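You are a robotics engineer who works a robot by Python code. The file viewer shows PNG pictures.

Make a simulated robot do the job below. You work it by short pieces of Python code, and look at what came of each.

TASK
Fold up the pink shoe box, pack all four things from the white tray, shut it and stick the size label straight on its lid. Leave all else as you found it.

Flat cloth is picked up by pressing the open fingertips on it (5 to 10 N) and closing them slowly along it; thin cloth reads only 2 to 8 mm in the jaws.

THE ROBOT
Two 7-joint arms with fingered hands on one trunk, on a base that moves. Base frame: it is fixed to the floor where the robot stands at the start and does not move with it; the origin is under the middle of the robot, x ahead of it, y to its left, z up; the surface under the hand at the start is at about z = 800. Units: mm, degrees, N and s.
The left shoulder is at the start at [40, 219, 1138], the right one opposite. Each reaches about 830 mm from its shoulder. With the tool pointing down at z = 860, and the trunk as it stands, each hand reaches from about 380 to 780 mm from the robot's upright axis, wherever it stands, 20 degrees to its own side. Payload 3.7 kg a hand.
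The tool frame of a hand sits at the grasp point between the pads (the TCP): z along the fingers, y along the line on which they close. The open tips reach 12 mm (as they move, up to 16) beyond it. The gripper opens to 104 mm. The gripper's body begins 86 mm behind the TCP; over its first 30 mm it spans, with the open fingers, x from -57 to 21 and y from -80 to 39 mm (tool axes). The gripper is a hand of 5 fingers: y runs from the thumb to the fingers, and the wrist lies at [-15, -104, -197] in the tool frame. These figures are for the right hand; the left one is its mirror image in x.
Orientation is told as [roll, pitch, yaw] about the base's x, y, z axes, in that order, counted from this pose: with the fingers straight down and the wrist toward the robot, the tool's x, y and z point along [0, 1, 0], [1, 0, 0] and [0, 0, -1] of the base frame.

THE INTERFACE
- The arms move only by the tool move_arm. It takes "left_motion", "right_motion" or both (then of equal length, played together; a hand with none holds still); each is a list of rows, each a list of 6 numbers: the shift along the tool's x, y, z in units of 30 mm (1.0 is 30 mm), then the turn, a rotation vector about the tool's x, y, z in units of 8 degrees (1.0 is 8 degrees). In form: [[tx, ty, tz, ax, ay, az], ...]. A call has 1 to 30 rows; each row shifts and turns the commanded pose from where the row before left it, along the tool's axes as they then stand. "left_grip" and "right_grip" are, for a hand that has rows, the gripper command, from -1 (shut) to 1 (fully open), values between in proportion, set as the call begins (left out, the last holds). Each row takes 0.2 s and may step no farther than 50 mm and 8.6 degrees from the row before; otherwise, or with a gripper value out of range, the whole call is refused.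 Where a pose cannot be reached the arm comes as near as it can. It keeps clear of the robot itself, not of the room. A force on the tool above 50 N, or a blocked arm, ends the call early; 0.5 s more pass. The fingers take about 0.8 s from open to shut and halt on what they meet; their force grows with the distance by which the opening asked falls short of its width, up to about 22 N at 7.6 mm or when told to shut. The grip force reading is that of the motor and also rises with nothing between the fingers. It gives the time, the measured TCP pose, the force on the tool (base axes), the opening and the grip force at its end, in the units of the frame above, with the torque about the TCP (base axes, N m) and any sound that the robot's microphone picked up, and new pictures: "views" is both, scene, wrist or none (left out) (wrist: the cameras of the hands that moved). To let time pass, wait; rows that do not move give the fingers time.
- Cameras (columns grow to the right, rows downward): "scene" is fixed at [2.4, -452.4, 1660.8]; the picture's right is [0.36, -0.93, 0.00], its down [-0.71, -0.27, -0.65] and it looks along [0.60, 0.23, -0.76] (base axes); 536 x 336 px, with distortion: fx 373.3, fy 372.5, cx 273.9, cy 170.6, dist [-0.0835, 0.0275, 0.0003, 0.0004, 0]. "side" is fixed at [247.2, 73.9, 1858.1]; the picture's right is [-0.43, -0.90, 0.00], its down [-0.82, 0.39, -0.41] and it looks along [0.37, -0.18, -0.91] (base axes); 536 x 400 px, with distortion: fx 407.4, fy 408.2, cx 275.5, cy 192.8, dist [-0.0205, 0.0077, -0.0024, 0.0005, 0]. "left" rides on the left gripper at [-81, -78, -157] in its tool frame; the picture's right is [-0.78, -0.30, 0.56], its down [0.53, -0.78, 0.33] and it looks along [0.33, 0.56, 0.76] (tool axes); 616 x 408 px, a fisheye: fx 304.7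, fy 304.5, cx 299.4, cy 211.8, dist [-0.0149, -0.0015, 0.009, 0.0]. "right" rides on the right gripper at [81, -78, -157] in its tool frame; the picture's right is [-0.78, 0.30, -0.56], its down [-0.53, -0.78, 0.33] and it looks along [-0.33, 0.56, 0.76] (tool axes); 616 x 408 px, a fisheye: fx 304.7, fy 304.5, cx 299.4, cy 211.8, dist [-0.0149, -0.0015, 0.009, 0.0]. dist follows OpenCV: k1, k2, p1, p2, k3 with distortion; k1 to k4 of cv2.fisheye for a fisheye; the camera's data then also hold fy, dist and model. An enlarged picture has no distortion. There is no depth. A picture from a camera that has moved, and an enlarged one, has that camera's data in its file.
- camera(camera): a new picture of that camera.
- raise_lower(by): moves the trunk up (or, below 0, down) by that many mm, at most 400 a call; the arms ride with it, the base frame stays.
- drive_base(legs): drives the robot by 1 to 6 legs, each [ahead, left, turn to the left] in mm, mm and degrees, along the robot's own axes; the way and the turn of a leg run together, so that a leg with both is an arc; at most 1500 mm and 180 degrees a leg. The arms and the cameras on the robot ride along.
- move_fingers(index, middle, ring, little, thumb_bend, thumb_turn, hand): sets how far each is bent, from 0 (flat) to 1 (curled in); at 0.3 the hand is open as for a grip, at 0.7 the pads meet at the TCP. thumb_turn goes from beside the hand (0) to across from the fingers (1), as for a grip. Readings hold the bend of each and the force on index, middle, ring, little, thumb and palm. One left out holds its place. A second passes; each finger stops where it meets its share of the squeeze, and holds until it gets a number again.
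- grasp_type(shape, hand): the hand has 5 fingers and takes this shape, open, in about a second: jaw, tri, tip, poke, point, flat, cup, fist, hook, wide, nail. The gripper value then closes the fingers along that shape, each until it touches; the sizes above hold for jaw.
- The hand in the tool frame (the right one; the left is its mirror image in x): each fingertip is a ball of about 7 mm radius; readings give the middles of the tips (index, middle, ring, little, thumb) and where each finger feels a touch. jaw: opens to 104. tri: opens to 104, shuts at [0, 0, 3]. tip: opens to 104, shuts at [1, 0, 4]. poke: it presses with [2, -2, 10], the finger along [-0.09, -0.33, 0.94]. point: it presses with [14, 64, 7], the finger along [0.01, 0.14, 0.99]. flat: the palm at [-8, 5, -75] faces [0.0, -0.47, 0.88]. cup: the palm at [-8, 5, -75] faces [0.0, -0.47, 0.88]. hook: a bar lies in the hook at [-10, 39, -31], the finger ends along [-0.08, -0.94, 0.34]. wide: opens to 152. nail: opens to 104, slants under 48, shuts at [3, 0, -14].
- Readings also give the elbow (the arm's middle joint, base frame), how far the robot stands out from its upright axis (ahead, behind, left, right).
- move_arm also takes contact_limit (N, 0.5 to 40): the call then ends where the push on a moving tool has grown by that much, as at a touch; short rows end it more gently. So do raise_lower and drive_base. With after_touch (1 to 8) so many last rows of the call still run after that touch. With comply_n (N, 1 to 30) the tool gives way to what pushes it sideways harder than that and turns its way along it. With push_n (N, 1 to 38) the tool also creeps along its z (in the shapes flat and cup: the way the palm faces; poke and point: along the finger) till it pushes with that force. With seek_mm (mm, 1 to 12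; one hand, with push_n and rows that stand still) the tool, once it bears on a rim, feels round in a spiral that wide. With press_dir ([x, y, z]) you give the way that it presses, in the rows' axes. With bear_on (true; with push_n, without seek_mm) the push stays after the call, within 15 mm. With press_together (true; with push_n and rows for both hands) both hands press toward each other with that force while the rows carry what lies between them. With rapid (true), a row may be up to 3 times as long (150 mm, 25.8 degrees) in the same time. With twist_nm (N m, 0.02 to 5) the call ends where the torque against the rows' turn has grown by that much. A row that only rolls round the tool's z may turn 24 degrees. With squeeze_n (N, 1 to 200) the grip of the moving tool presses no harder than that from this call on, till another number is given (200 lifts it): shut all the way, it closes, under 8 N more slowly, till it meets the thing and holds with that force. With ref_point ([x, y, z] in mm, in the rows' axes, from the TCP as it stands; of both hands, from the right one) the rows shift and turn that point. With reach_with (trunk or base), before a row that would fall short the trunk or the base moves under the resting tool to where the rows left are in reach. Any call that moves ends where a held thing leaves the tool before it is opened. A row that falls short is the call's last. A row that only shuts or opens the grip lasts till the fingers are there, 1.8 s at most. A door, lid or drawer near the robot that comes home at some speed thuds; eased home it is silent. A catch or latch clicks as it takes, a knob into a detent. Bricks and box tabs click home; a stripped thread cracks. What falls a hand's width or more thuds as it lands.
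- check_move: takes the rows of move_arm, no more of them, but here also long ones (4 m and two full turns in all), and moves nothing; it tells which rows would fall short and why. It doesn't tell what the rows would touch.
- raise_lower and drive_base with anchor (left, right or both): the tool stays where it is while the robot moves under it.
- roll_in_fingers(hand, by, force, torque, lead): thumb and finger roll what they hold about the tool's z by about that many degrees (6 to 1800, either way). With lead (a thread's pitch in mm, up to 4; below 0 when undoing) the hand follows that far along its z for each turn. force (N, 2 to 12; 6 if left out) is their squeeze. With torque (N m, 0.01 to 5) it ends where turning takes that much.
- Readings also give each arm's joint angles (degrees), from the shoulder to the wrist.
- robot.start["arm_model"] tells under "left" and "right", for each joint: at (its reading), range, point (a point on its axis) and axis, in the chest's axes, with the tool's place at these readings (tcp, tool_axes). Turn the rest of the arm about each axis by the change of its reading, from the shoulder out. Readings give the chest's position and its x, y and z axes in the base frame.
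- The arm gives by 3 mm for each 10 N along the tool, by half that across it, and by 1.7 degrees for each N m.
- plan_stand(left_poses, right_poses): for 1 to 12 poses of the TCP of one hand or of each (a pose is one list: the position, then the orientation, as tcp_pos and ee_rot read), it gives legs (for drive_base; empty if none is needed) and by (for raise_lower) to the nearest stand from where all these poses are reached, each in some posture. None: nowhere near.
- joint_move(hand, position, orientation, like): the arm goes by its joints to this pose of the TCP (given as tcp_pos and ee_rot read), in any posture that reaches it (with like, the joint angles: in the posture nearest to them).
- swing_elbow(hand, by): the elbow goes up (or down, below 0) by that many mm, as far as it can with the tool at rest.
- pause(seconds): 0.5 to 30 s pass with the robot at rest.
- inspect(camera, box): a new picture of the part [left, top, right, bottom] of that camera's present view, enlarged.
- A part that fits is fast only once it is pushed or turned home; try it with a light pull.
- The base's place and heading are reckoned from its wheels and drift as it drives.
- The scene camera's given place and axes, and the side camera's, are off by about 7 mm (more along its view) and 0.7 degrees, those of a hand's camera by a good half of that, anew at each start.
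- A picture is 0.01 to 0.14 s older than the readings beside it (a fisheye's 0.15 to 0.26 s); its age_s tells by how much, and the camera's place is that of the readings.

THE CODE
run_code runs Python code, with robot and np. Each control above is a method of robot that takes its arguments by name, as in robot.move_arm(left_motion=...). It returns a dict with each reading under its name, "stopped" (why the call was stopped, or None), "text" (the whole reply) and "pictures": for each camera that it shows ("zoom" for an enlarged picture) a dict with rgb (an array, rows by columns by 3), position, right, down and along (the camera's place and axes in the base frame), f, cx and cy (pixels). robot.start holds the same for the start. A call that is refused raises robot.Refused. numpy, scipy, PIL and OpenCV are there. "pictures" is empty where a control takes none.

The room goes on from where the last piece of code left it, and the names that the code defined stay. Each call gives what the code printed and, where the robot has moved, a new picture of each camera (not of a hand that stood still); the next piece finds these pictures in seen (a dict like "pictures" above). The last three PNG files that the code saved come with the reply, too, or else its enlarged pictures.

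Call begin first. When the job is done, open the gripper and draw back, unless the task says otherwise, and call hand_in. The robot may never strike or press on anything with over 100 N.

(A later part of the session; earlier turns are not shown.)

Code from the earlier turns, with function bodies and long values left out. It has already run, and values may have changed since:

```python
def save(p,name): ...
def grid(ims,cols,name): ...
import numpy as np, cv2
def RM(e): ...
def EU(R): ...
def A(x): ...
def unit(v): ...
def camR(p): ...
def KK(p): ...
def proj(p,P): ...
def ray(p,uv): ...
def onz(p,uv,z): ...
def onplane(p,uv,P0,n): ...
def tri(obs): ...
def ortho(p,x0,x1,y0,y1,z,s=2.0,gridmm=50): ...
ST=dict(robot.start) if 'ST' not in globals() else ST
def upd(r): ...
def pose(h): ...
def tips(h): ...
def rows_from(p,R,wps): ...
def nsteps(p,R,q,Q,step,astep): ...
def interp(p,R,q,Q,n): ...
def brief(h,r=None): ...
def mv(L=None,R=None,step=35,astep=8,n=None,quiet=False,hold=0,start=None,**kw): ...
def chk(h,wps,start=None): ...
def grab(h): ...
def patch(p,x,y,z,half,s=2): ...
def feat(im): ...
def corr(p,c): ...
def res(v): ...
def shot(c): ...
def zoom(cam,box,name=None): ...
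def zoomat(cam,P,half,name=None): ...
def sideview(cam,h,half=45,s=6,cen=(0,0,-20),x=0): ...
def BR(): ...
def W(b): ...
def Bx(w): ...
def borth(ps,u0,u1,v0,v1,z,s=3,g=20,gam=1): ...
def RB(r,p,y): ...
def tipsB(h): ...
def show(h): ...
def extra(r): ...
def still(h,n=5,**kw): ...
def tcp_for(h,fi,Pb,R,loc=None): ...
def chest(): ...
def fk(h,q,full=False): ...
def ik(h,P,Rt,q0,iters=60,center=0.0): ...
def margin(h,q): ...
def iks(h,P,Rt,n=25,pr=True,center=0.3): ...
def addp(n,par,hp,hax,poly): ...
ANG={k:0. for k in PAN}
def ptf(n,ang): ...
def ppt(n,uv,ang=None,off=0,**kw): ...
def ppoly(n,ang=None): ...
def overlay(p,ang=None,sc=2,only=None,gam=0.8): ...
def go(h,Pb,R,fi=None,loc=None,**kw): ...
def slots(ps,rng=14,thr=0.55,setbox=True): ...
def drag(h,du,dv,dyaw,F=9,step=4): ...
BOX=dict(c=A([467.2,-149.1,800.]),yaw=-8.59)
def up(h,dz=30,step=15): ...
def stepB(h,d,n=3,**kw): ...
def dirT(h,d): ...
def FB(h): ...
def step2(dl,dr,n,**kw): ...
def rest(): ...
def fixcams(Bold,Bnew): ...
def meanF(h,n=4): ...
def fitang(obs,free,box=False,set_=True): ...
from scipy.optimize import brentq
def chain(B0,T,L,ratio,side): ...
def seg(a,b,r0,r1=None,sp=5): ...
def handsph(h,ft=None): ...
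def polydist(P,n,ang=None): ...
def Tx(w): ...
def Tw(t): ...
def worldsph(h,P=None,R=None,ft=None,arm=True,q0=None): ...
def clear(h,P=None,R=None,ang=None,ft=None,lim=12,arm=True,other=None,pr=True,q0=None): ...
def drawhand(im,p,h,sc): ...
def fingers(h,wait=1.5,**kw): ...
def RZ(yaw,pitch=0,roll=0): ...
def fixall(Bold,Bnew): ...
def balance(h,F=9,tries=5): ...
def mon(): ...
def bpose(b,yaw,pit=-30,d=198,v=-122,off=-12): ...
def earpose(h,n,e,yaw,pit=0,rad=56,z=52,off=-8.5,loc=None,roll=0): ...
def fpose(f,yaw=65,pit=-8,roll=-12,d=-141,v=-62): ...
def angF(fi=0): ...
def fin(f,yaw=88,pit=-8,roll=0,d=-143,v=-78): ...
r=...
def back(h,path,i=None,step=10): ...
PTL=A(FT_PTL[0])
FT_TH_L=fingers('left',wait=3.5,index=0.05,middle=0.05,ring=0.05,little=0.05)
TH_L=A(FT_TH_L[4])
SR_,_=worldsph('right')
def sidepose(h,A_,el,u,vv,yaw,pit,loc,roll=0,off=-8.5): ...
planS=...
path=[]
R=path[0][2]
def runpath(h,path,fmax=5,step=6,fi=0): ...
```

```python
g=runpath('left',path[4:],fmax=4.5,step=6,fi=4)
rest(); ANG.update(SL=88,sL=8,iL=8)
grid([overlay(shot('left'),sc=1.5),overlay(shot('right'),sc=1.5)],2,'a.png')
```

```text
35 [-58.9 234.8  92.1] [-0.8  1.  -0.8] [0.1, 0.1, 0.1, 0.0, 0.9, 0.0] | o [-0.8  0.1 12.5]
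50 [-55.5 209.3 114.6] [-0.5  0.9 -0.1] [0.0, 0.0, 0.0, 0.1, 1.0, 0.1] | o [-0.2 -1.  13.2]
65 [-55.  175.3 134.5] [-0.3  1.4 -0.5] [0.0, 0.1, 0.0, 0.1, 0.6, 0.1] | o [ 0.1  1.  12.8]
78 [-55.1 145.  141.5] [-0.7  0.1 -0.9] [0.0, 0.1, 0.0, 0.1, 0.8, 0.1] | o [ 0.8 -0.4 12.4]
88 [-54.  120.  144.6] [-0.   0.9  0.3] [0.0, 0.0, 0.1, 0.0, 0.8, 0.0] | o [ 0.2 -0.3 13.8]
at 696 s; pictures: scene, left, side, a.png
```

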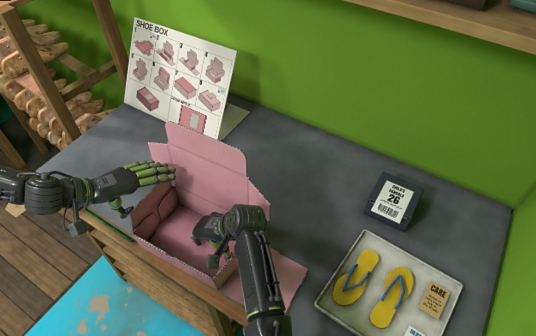

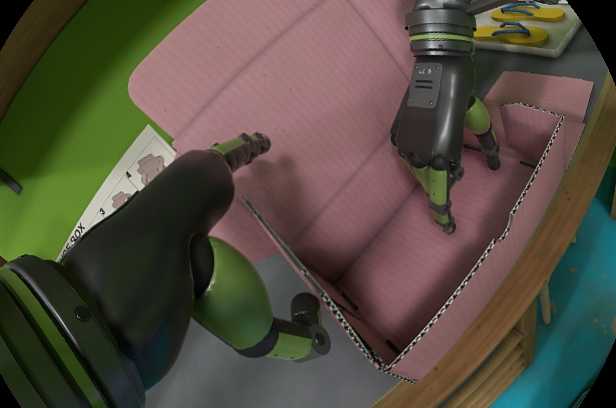

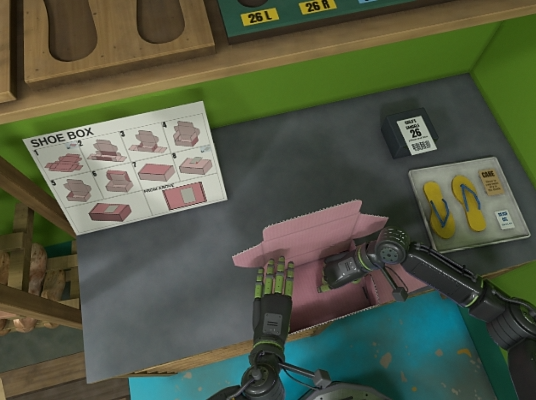

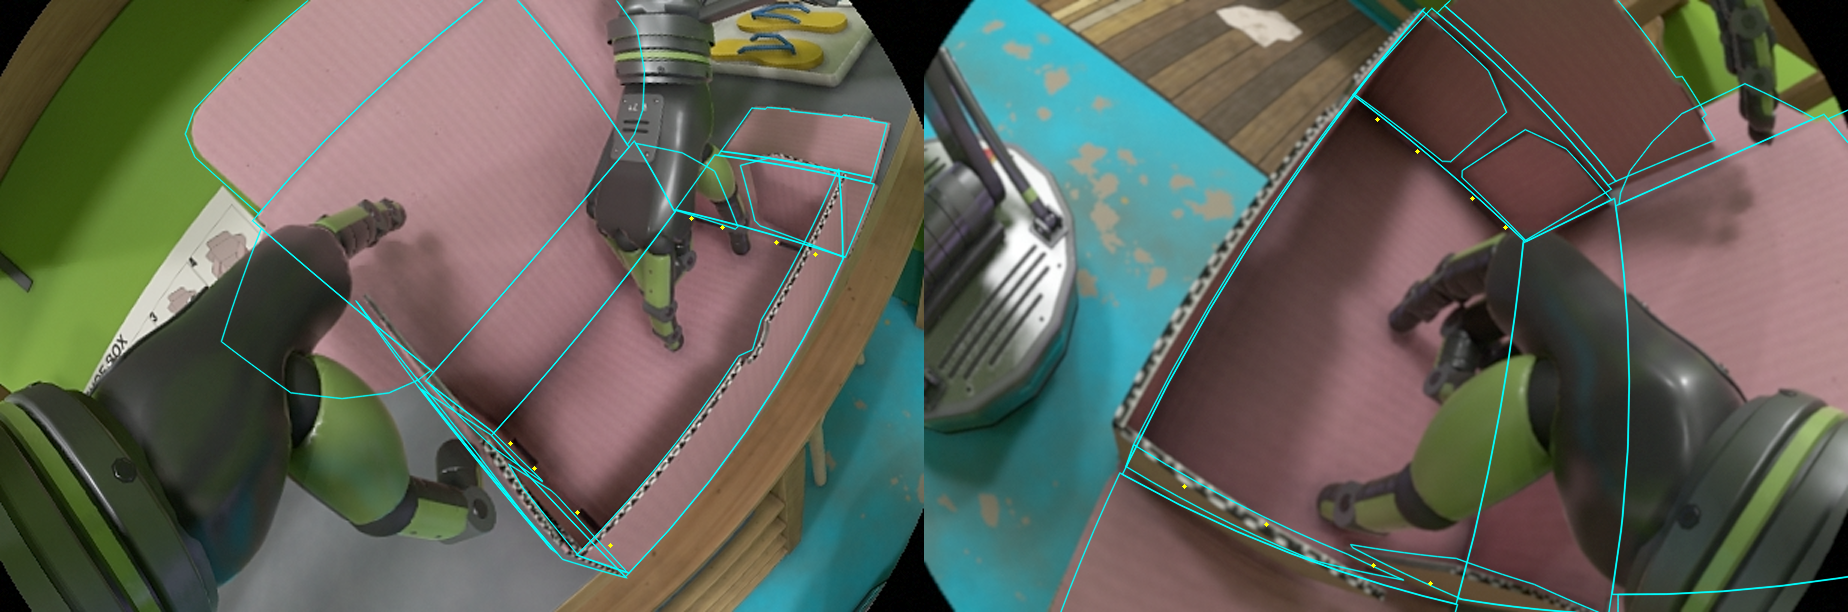

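```python
back('left',path[4:],step=12)
go('left',[-60,290,150],RZ(-40,-20),loc=TH_L,step=25)
upd(robot.grasp_type(shape='jaw',hand='left')); upd(robot.pause(seconds=1.5))
JT={}
for g in (1,0.6,0.2,-0.2,-0.5,-0.8,-1):
    still('left',5,left_grip=g); JT[g]=A(ST['left_fingertips']); print(g,ST['left_opening'],JT[g].tolist())
still('left',8,left_grip=0.6)
go('left',[0,290,150],RZ(-70,-15),step=25); rest(); slots([shot('right'),shot('left')])
ANG.update(SL=58,sL=2,iL=2)
grid([overlay(shot('left'),sc=1.5),overlay(shot('right'),sc=1.5)],2,'a.png')
```

```text
1 95.7 [[-5.8, 58.4, 2.8], [12.2, 58.7, 4.1], [26.7, 58.1, 1.0], [43.2, 56.2, -18.9], [0.4, -58.6, 1.4]]
0.6 85.0 [[-5.3, 48.7, 3.9], [11.2, 48.8, 3.7], [27.8, 49.3, 0.2], [41.9, 46.4, -13.7], [0.3, -50.2, 2.6]]
0.2 63.7 [[-5.3, 37.8, 3.3], [11.0, 37.7, 3.9], [27.4, 38.9, 0.3], [41.5, 40.5, -12.4], [0.0, -39.2, 3.2]]
-0.2 41.5 [[-5.3, 27.6, 3.4], [11.1, 27.6, 4.3], [28.1, 29.5, 0.4], [41.7, 30.5, -12.1], [-0.5, -28.2, 3.1]]
-0.5 25.9 [[-5.7, 19.9, 4.3], [11.2, 19.7, 3.9], [27.9, 20.7, 0.0], [42.1, 22.0, -11.8], [-0.5, -21.8, 3.2]]
-0.8 10.0 [[-6.5, 12.0, 3.4], [11.0, 11.8, 4.2], [28.0, 13.1, -0.7], [43.5, 14.5, -12.2], [0.9, -13.1, 3.2]]
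-1 0.1 [[-4.0, -1.2, 2.1], [12.3, 2.9, 3.4], [29.1, 3.7, 0.8], [43.1, 5.9, -12.3], [3.0, 11.0, -4.0]]
slots n 4 shift [9.48, -6.71, 4.35] res [ 0.5  0.2 13.5  1.3  7.9  3.1  3.1  9.9]
{'c': array([ 384.7, -111.4,  800. ]), 'yaw': np.float64(-2.3271702805497787)}
at 721 s; pictures: scene, left, side, a.png
```

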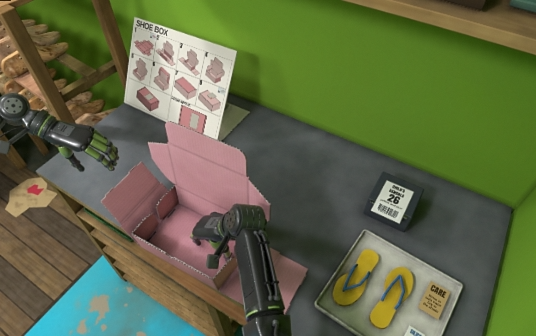

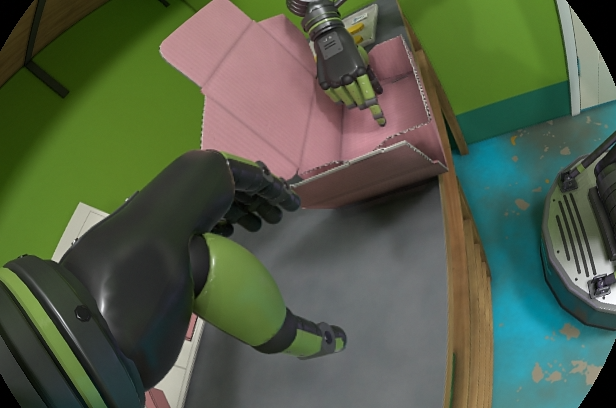

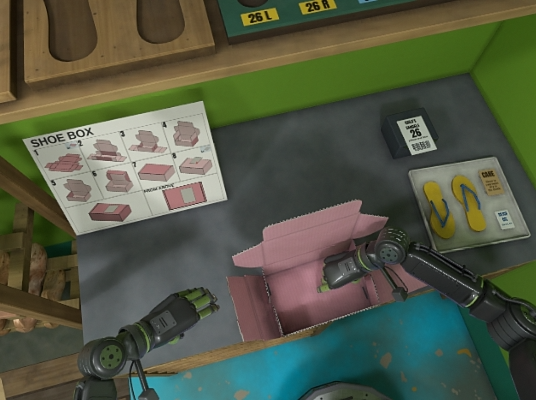

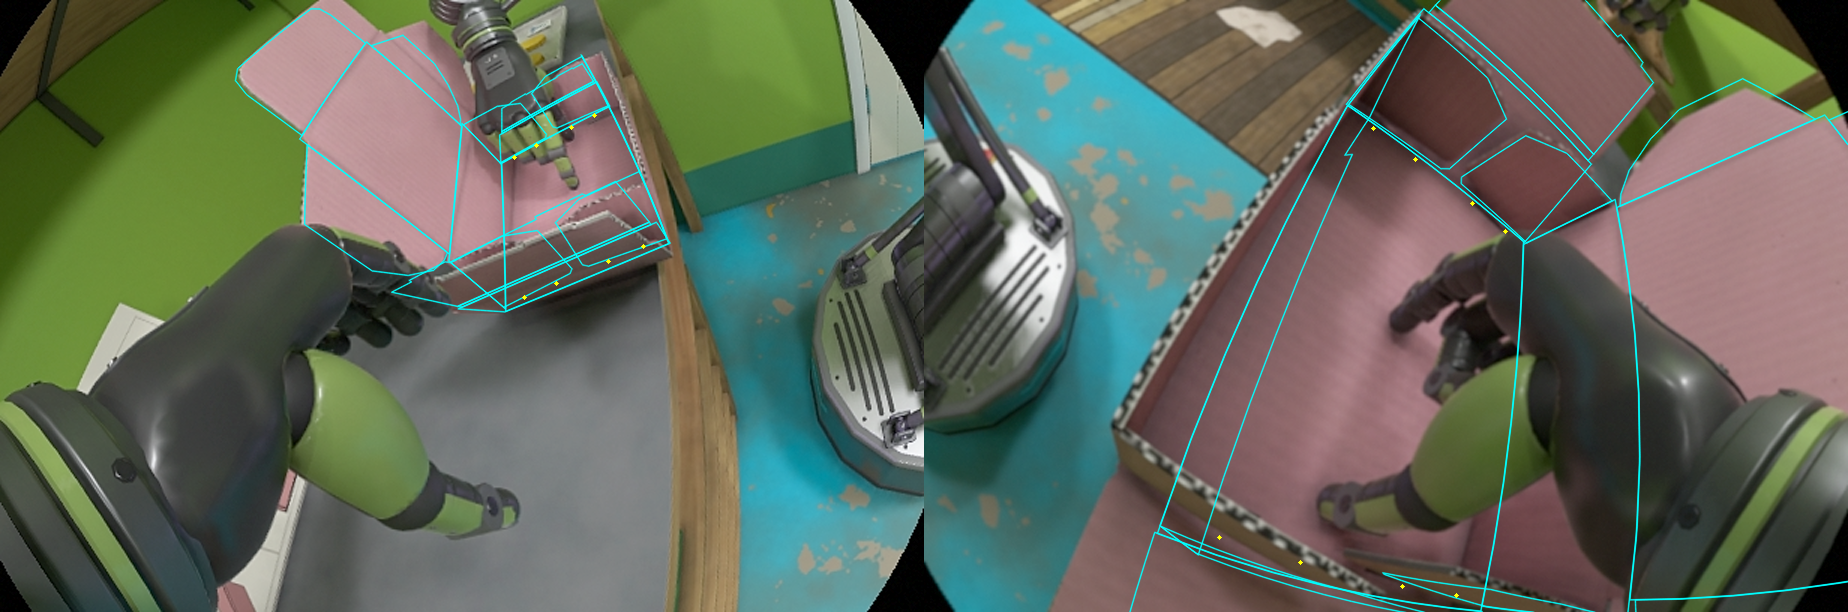

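```python
BOX.update(c=A([376.1,-103.6,800.]),yaw=-6.68)
def jawtips(h,g):
    y=32.9+26.3*g; m=1 if h=='left' else -1
    return A([[-5.4*m,y,3.6],[11.1*m,y,4],[28*m,y+1.2,0.3],[42*m,y+2,-12.5],[0,-y-1.1,3]])
def rollpose(h,A_,phi,r,pit=None,g=None,zt=None,u0=-10,gap=8.5):
    k='L' if h=='left' else 'R'; sv=1 if k=='L' else -1
    a=dict(ANG); a['S'+k]=A_; a['s'+k]=phi/2; a['i'+k]=phi/2
    Pf=ppt('i'+k,(u0,sv*(208+r)),a,off=-8.2)
    if zt is not None:
        Pt=ppt('S'+k,(u0,sv*(123.2+zt)),a,off=-gap); d=Pf-Pt; sep=np.linalg.norm(d); g=((sep-1.1)/2-32.9)/26.3; pit=-np.degrees(np.arcsin(d[2]/sep))
    R=RZ(-90*sv,pit); ft=jawtips(h,g); P=W(Pf)-R@A([0,ft[0][1],3.8])
    return P,R,a,float(g),ft,pit
planR=[dict(A_=50,phi=0,r=58,pit=-40,g=0.5),dict(A_=70,phi=8,r=58,pit=-38,g=0.5),dict(A_=90,phi=18,r=58,pit=-35,g=0.5),dict(A_=90,phi=40,r=56,pit=-35,g=0.5),
 dict(A_=90,phi=60,r=54,pit=-33,g=0.45),dict(A_=90,phi=80,r=52,zt=60,gap=10),dict(A_=90,phi=95,r=52,zt=58),dict(A_=90,phi=110,r=52,zt=58),dict(A_=90,phi=125,r=52,zt=56),
 dict(A_=90,phi=140,r=51,zt=52),dict(A_=90,phi=155,r=50,zt=46),dict(A_=90,phi=168,r=49,zt=39),dict(A_=90,phi=180,r=48,zt=35)]
SR_,_=worldsph('right')
for s in planR:
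    P,R,a,g,ft,pit=rollpose('left',**s); print(s['A_'],s['phi'],'g %.2f pit %.0f'%(g,pit),Bx(P).round(0),end=' '); clear('left',P,R,a,ft=ft,other=SR_,lim=6)
grid([overlay(shot('left'),sc=1.5),overlay(shot('right'),sc=1.5)],2,'a.png')
```

```text
50 0 g 0.50 pit -40 [-10. 259.  79.] IK e=0.000 m=20 j4=60  ring/iL -8 index/iL -7 middle/iL -7 little/iL -2
70 8 g 0.50 pit -38 [-10. 210. 111.] IK e=0.000 m=28 j4=72  middle/iL -3 ring/iL -0 index/iL 0 little/iL 6
90 18 g 0.50 pit -35 [-10. 152. 121.] IK e=0.000 m=36 j4=80  middle/iL 0 index/iL 0 ring/iL 2
90 40 g 0.50 pit -35 [-10. 131. 111.] IK e=0.000 m=39 j4=81  middle/iL 0 index/iL 0 ring/iL 3
90 60 g 0.45 pit -33 [-10. 117.  98.] IK e=0.000 m=41 j4=82  middle/iL 0 index/iL 0 ring/iL 4
90 80 g 0.17 pit -32 [-10. 103.  85.] IK e=0.000 m=43 j4=82  middle/iL 0 index/iL 0 thumb/SL 2 ring/iL 4
90 95 g 0.09 pit -23 [-10. 100.  77.] IK e=0.000 m=46 j4=84  middle/iL 0 thumb/SL 0 index/iL 0 ring/iL 4 thumb/sL 6 thumb/eFL 6
90 110 g 0.00 pit -12 [-10.  99.  70.] IK e=0.000 m=47 j4=86  middle/iL 0 thumb/SL 0 index/iL 0 ring/iL 4 thumb/sL 4 thumb/eFL 6
90 125 g -0.10 pit -2 [-10. 101.  62.] IK e=0.000 m=45 j4=87  thumb/SL 0 middle/iL 0 index/iL 0 thumb/sL 2 ring/iL 4 thumb/eFL 6
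90 140 g -0.25 pit 6 [-10. 104.  54.] IK e=0.000 m=43 j4=87  thumb/SL -0 thumb/sL -0 middle/iL 0 index/iL 0 ring/iL 4 thumb/eFL 5 thumb/iL 6
90 155 g -0.43 pit 11 [-10. 109.  47.] IK e=0.000 m=41 j4=87  thumb/sL -2 thumb/SL -2 middle/iL 0 index/iL 0 ring/iL 3 thumb/iL 4 thumb/eFL 5
90 168 g -0.63 pit 11 [-10. 114.  41.] IK e=0.000 m=42 j4=87  thumb/SL -3 thumb/sL -3 middle/iL 0 index/iL 0 ring/iL 3 thumb/iL 3 thumb/eFL 4
90 180 g -0.82 pit 11 [-10. 119.  38.] IK e=0.000 m=42 j4=86  thumb/sL -4 thumb/SL -4 middle/iL 0 index/iL 0 index/eFL 2 thumb/eFL 2 ring/iL 2 thumb/iL 2 middle/eBL 3
at 721 s; pictures: a.png
```

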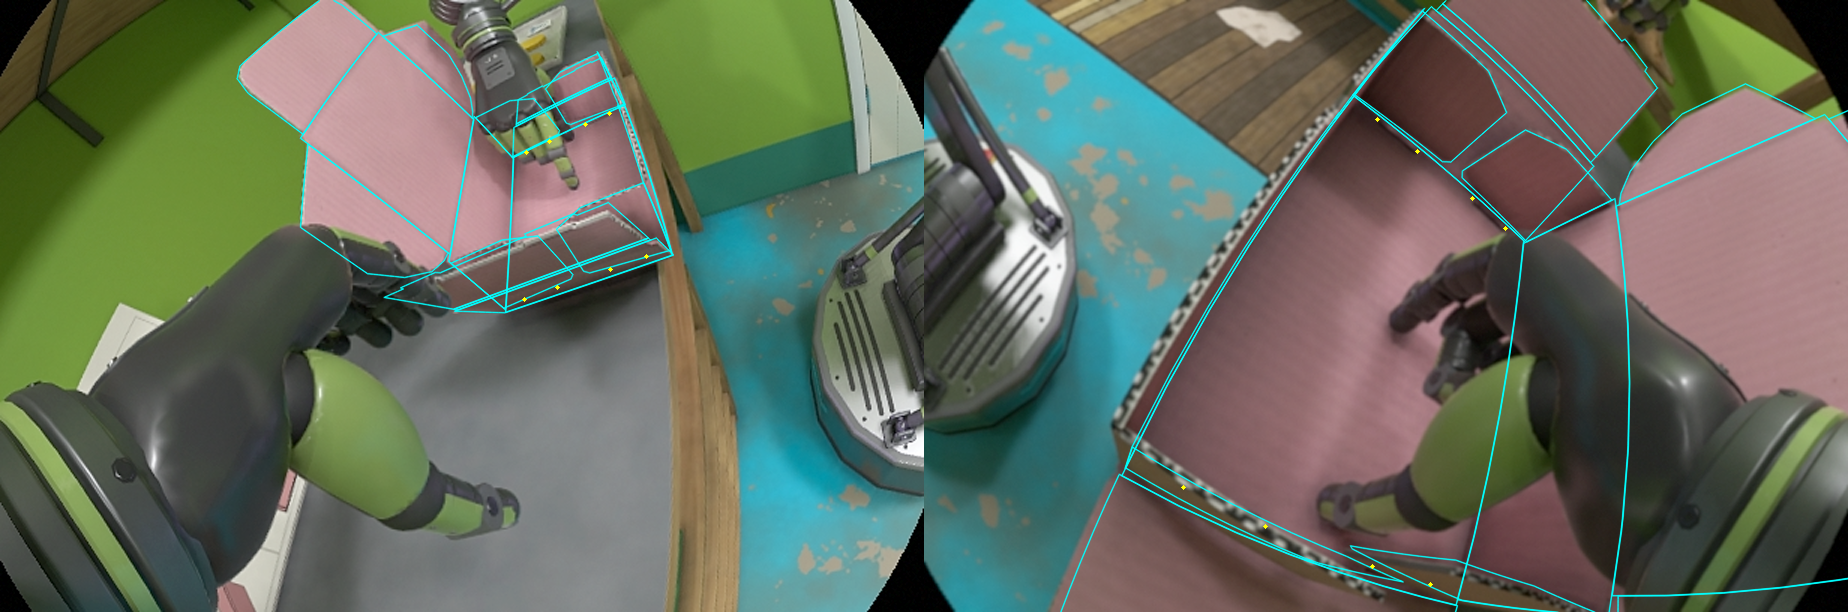

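```python
planR=[dict(A_=50,phi=0,r=58,pit=-40,g=0.5),dict(A_=70,phi=8,r=58,pit=-38,g=0.5),dict(A_=90,phi=18,r=58,pit=-35,g=0.5),dict(A_=90,phi=40,r=56,pit=-35,g=0.5),
 dict(A_=90,phi=60,r=54,pit=-33,g=0.4),dict(A_=90,phi=80,r=52,zt=60,gap=10),dict(A_=90,phi=95,r=52,zt=58,gap=9),dict(A_=90,phi=110,r=52,zt=58),dict(A_=90,phi=125,r=52,zt=55),
 dict(A_=90,phi=140,r=51,zt=48),dict(A_=90,phi=155,r=50,zt=40),dict(A_=90,phi=168,r=49,zt=35),dict(A_=90,phi=180,r=48,zt=32)]
def runroll(h,plan,fmax=8,step=6):
    o='left' if h=='right' else 'right'; k='L' if h=='left' else 'R'
    for i,s in enumerate(plan):
        P,R,a,g,ft,pit=rollpose(h,**s)
        r=mv(**{h[0].upper():(P,R)},step=step,astep=4,quiet=True,hold=3,**{h+'_grip':g}); f=FB(h); t=tipsB(h)
        print(s['A_'],s['phi'],'mid',t[1][1:],'th',t[4][1:],'F',f,ST[h+'_finger forces'],'| o',FB(o))
        for n in('S','s','i'): ANG[n+k]=a[n+k]
        if (r.get('stopped') and 'held thing' not in r['stopped']) or np.linalg.norm(f)>fmax: print('GUARD'); return i
    return None
P,R,a,g,ft,pit=rollpose('left',**planR[0])
mv(L=(P+BR()@A([0,30,10]),R),left_grip=g,quiet=True,step=20)
runroll('left',planR[:7]); rest()
grid([overlay(shot('left'),sc=1.5),overlay(shot('right'),sc=1.5)],2,'a.png')
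```

```text
50 0 mid [222.6 105.3] th [294.3  47. ] F [ 1.9  0.2 -0.1] [0.0, 0.1, 0.0, 0.0, 0.1, 0.0] | o [ 0.   0.8 12.8]
70 8 mid [171.7 134.9] th [245.   78.7] F [-0.2 -0.2  0. ] [0.0, 0.1, 0.0, 0.0, 0.0, 0.1] | o [ 1.5  0.9 13.4]
90 18 mid [110.9 144.2] th [187.7  92.7] F [ 0.5  1.4 -0.8] [1.3, 0.0, 0.0, 0.0, 0.1, 0.0] | o [ 0.5  0.1 13.7]
90 40 mid [ 92.6 134.6] th [168.8  82.2] F [-0.5  2.   1.6] [1.5, 0.5, 0.1, 0.0, 0.0, 0.0] | o [-0.2 -0.9 14. ]
90 60 mid [ 77. 120.] th [150.6  72.6] F [1.6 0.7 2. ] [0.0, 1.8, 0.1, 0.1, 0.0, 0.1] | o [ 0.9 -0.5 13.8]
90 80 mid [ 67.6 100.7] th [133.6  61.1] F [-0.4  1.   0.9] [0.0, 1.6, 0.0, 0.0, 0.1, 0.1] | o [-0.5  0.1 14.6]
90 95 mid [66.3 89. ] th [133.4  61.4] F [0.5 0.9 0.9] [0.0, 1.8, 0.0, 0.0, 0.0, 0.0] | o [ 0.4 -0.3 13.3]
at 737 s; pictures: scene, right, left, side, a.png
```

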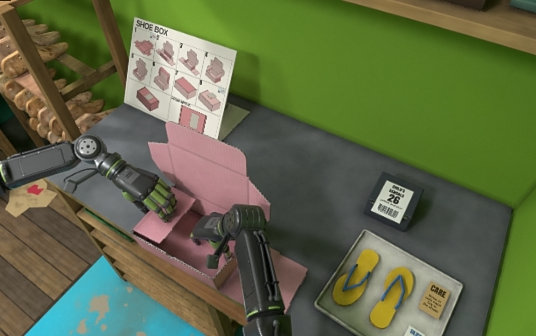

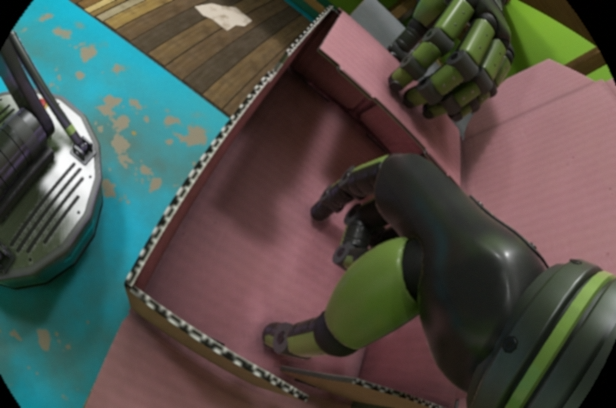

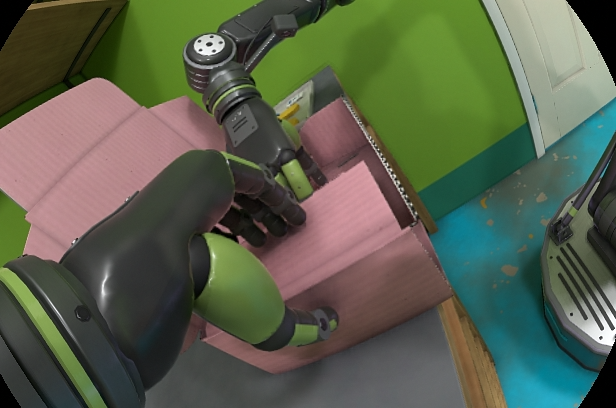

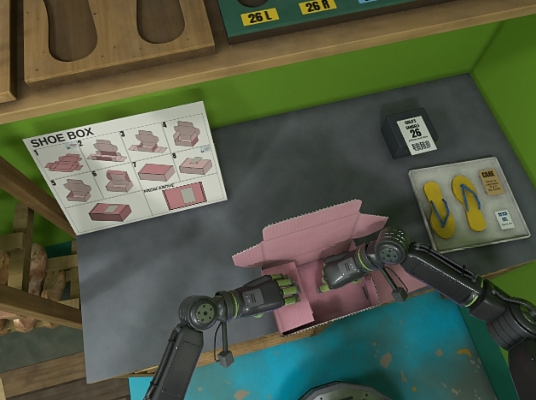

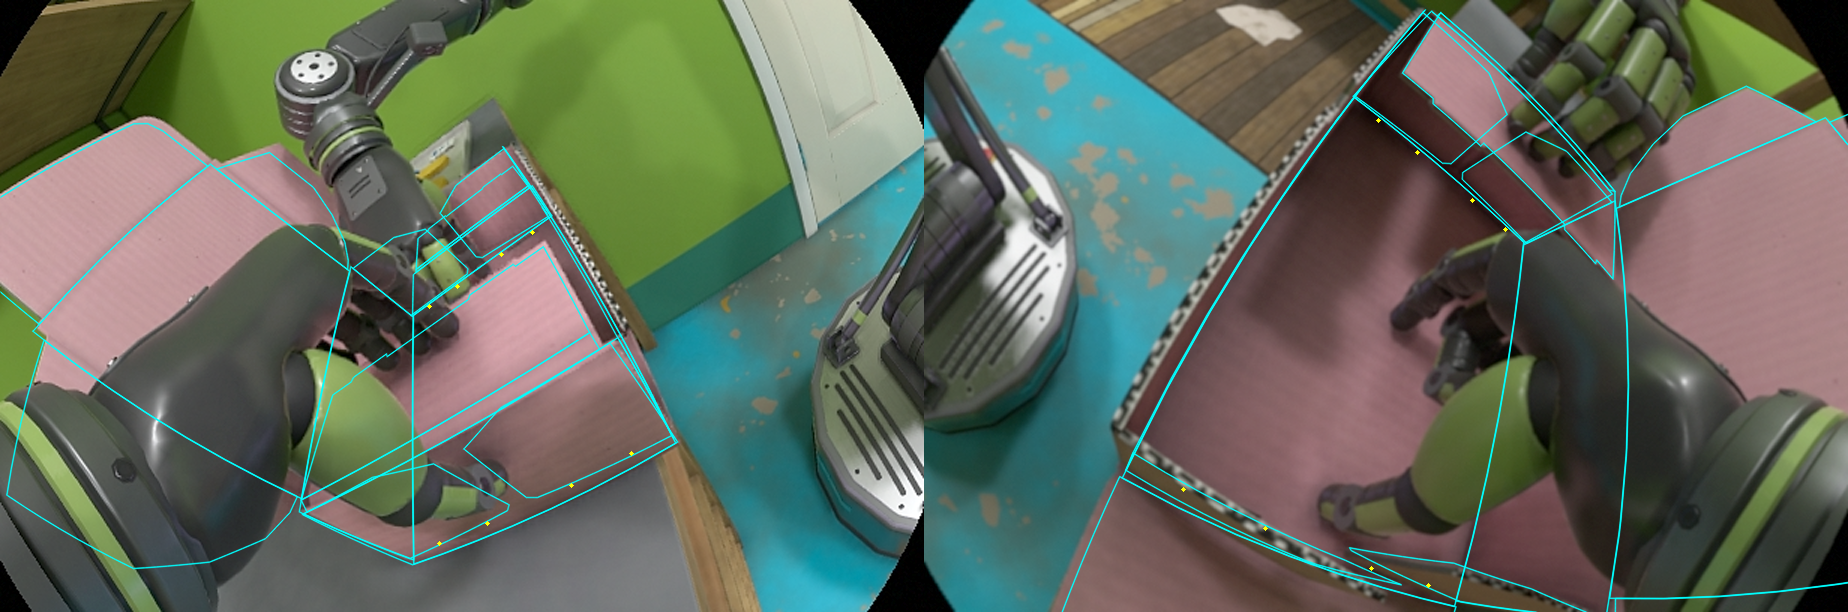

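```python
runroll('left',planR[7:12]); rest()
grid([overlay(shot('right'),sc=1.5),zoomat('right',W([-20,110,25]),75),zoomat('left',W([-60,120,50]),60)],3,'a.png')
```

```text
90 110 mid [67.1 73.9] th [130.3  61.7] F [-0.8  1.4  2.4] [0.2, 1.2, 0.0, 0.0, 1.6, 0.0] | o [ 0.6 -0.5 13.2]
90 125 mid [68.9 58.9] th [131.2  56.3] F [-0.1  0.2  2.4] [0.8, 0.2, 1.0, 0.0, 0.6, 0.0] | o [-0.3  1.3 13.6]
90 140 mid [80.2 47.1] th [131.5  49.1] F [1.6 1.4 3.9] [1.5, 0.7, 0.0, 0.0, 3.7, 0.1] | o [-0.3 -0.5 13.3]
90 155 mid [86.7 41. ] th [129.4  42.8] F [-0.2  2.4  4.4] [1.4, 0.0, 0.2, 0.0, 3.6, 0.0] | o [ 0.  -0.4 13.9]
90 168 mid [97.7 37.5] th [131.5  39.7] F [-0.1  0.9  8.4] [6.8, 2.0, 1.1, 0.0, 11.3, 0.0] | o [-0.  -1.7 14.6]
GUARD
at 746 s; pictures: scene, right, left, side
```

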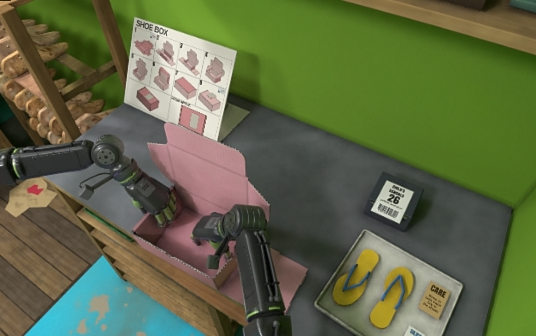

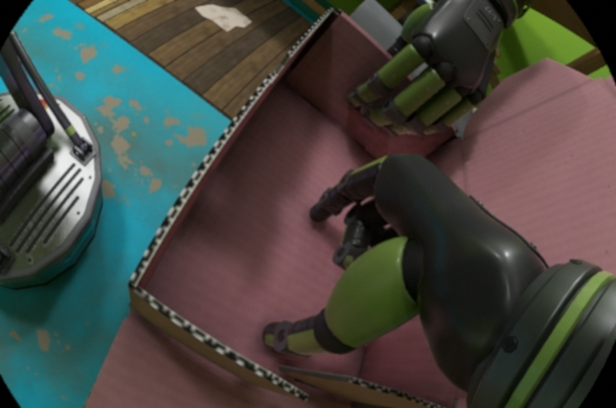

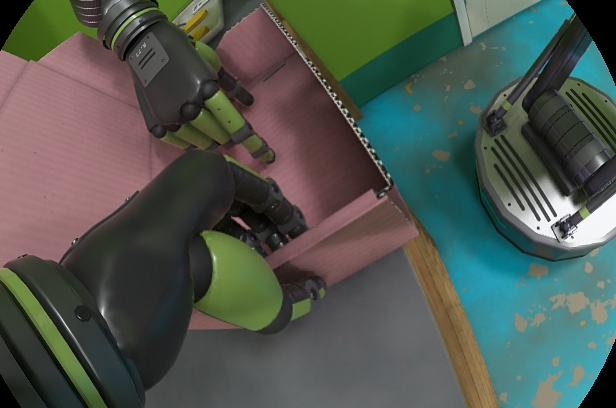

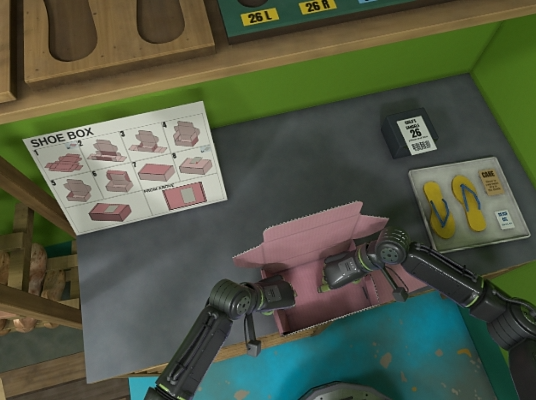

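```python
a=overlay(zoomat('right',W([-10,110,35]),100),sc=1.5); b=zoomat('right',W([-42,105,5]),35); c=zoomat('left',W([-70,118,60]),45)
grid([a,np.clip((b['rgb']/255.)**0.6*255,0,255).astype(np.uint8),c],3,'b.png'); print(ST['left_finger forces'],ST['left_bend']); print([l for l in r['text'].split('\n') if 'touch' in l])
```

```text
[5.3, 1.5, 1.1, 0.1, 9.0, 0.0] [0.64, 0.63, 0.64, 0.64, 0.62, 1.0]
['left_touch: [[-3.8, 57.6, 8.9], -, -, -, [-3.8, -63.3, 8.0]]', 'right_touch: [[10.1, 69.0, 4.4], -, -, -, -]']
at 746 s; pictures: none, as the robot has not moved
```

```python
def gam(p,g=0.6):
    im=p['rgb'] if isinstance(p,dict) else p
    return np.clip((im/255.)**g*255,0,255).astype(np.uint8)
save(a,'a.png'); grid([gam(b),c],2,'b.png')
```

```text
at 746 s; pictures: a.png, b.png
```

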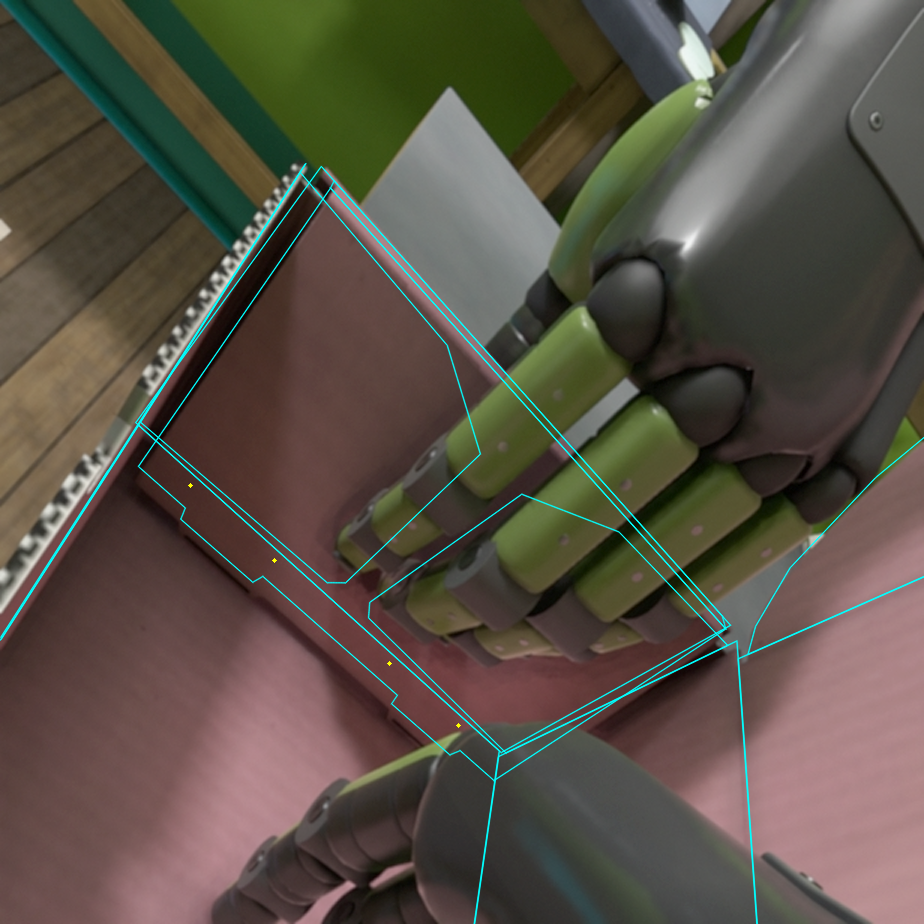

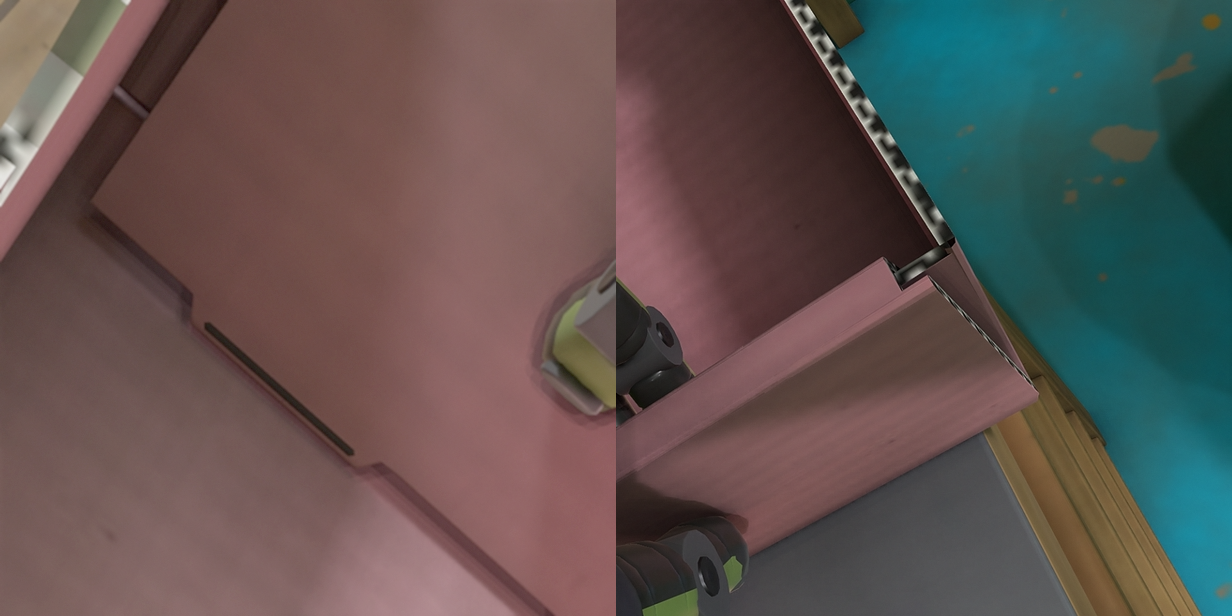

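```python
def rep(h='left'):
    t=tipsB(h); print('idx',t[0][1:],'mid',t[1][1:],'th',t[4][1:],'F',FB(h),ST[h+'_finger forces'],'op',ST[h+'_opening'])
stepB('left',[0,0,3],3); still('left',3); rep()
g=-0.65
for g,dv in ((-0.74,2.0),(-0.83,2.0)):
    stepB('left',[0,dv,1],3,left_grip=g); still('left',3); rep()
b=zoomat('right',W([-42,110,5]),35); c=zoomat('left',W([-70,118,60]),45); grid([gam(b),c],2,'b.png')
```

```text
idx [97.2 37.3] mid [95.8 37.3] th [131.6  41.2] F [ 0.1 -0.6  5.2] [4.6, 1.6, 1.0, 0.0, 7.0, 0.0] op 20.7
idx [100.6  36.4] mid [99.6 37.2] th [129.7  39.5] F [ 0.5 -2.2  2.5] [7.1, 2.9, 1.9, 0.0, 10.9, 0.1] op 18.2
idx [104.1  39.2] mid [104.   40.5] th [131.1  42.4] F [ 1.7 -2.7  0.5] [10.3, 4.5, 2.5, 0.1, 14.6, 0.0] op 16.2
at 752 s; pictures: scene, left, side, b.png
```

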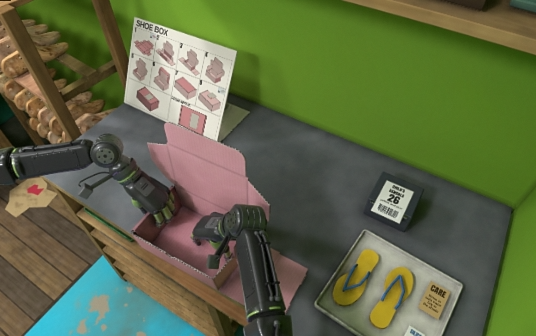

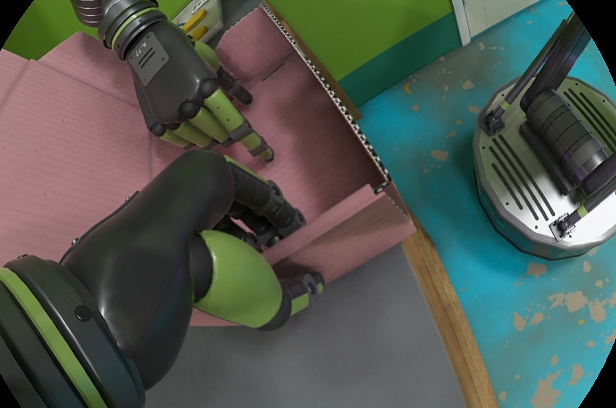

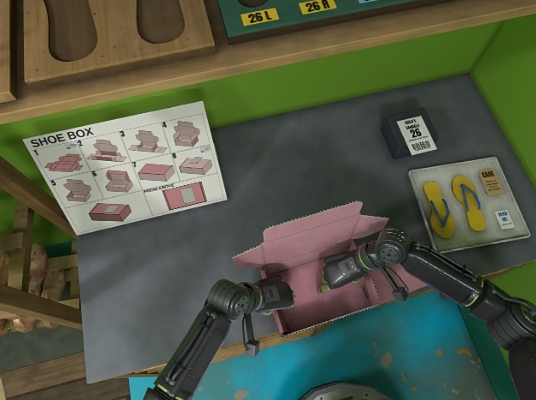

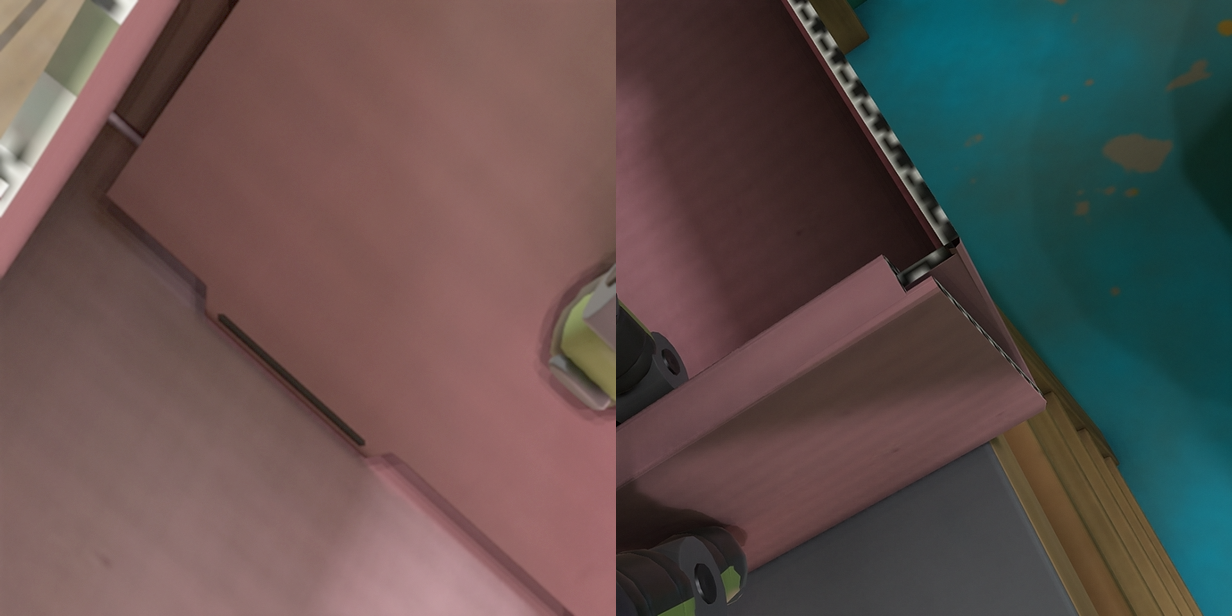

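```python
for g,dv in ((-0.92,1.5),(-1,1.0)):
    r=stepB('left',[0,dv,0],3,left_grip=g); r=still('left',4); rep()
b=zoomat('right',W([-42,112,5]),35); c=zoomat('left',W([-70,118,60]),45); grid([gam(b),c],2,'b.png')
```

```text
idx [107.8  37.4] mid [106.   38.7] th [129.9  40.5] F [ 1.8 -2.6 -0.3] [10.4, 3.8, 1.7, 0.1, 14.2, 0.0] op 14.9
idx [109.6  37.6] mid [108.7  39.1] th [129.2  40.2] F [0.3 0.7 0.6] [8.8, 4.1, 1.4, 0.0, 13.8, 0.1] op 12.4
at 757 s; pictures: scene, left, side, b.png
```

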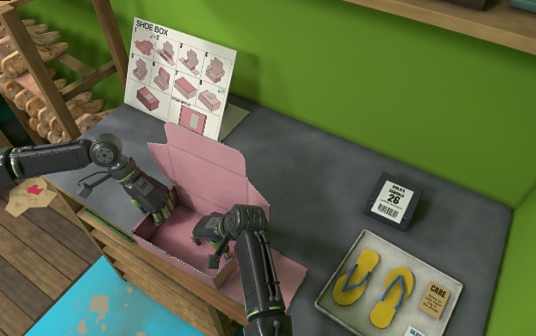

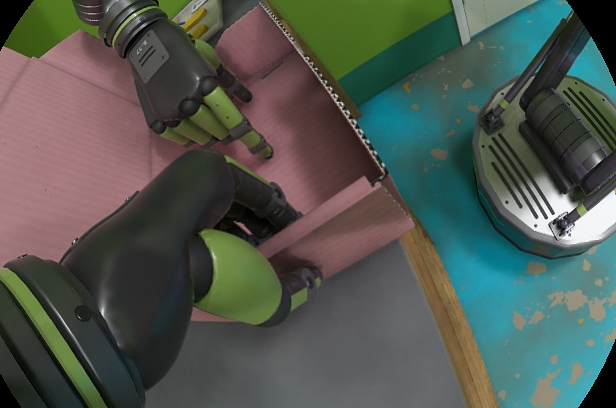

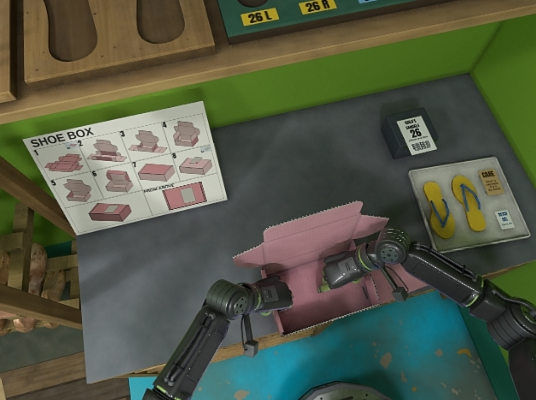

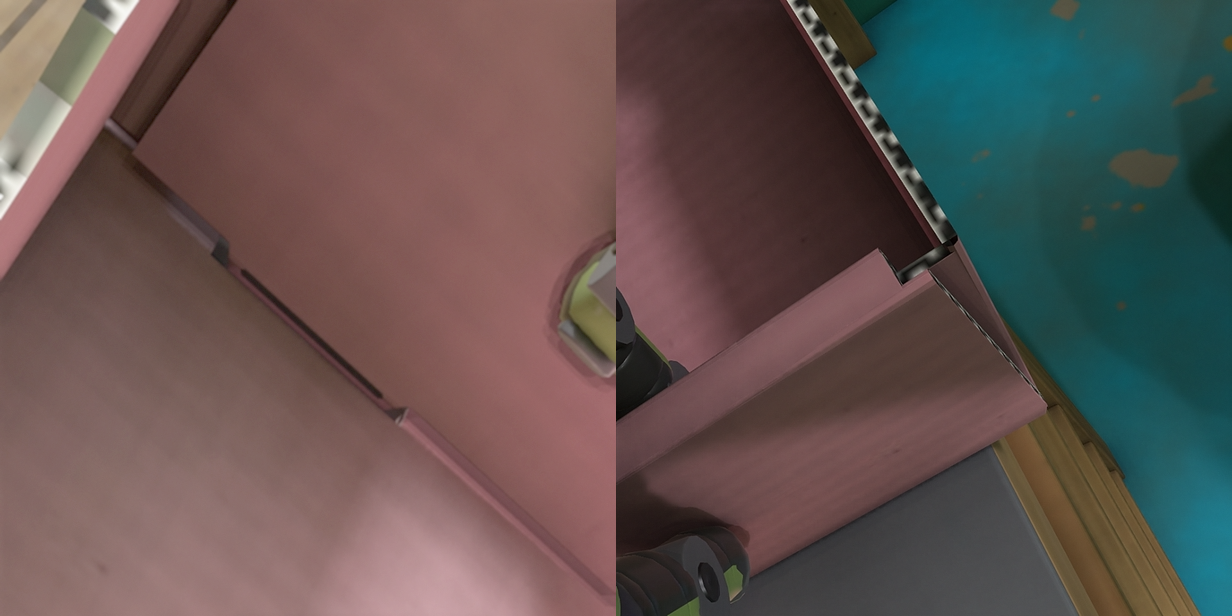

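```python
r=stepB('left',[0,1,-2.5],4); r=still('left',3); rep(); print(r['text'][-900:])
b=zoomat('right',W([-42,114,3]),25); b2=zoomat('right',W([42,114,3]),25); c=zoomat('left',W([-70,118,60]),45); grid([gam(b),gam(b2),c],3,'b.png')
```

```text
idx [112.6  37.3] mid [111.3  38.3] th [131.8  40.6] F [-0.2 -2.6 -0.8] [10.2, 4.6, 1.6, 0.2, 14.0, 0.1] op 11.8
ht_force: [-0.1, 0.6, 14.1]
right_mean force: [-1.02, 0.63, 13.58]
right_still pressing with: 13
right_torque: [-0.17, 0.11, -0.01]
right_opening: 76.3
right_gripper_force: 0.1
right_shape: tip
right_bend: [0.4, 0.93, 0.95, 0.96, 0.4, 0.99]
right_finger forces: [4.8, 0.0, 0.0, 0.0, 8.5, 0.1]
right_fingertips: [[0.2, 44.8, 4.2], [-9.0, -2.8, -47.4], [-25.2, -7.0, -53.8], [-36.5, -7.7, -62.5], [1.1, -44.7, 2.3]]
right_touch: [[2.5, 50.2, 10.5], -, -, -, [4.9, -50.5, 10.7]]
right_joint angles: [60.4, 22.9, -63.4, 74.6, 88.5, -70.7, -52.5]
right_elbow: [115.3, -412.0, 998.0]
left joints allow a turn about the tool's z of: [130.0, -200.0]
trunk travel left (down, up): [-374.0, 98.0]
robot x, y, heading: [-128.5, -37.1, -10.1]
stands out: [580.0, 360.0, 492.0, 404.0]
chest position: [-127.6, -37.5, 1136.9]
chest axes: [[0.9851, -0.172, -0.0013], [0.172, 0.9851, -0.0003], [0.0013, 0.0001, 1.0]]
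at 759 s; pictures: scene, side, b.png
```

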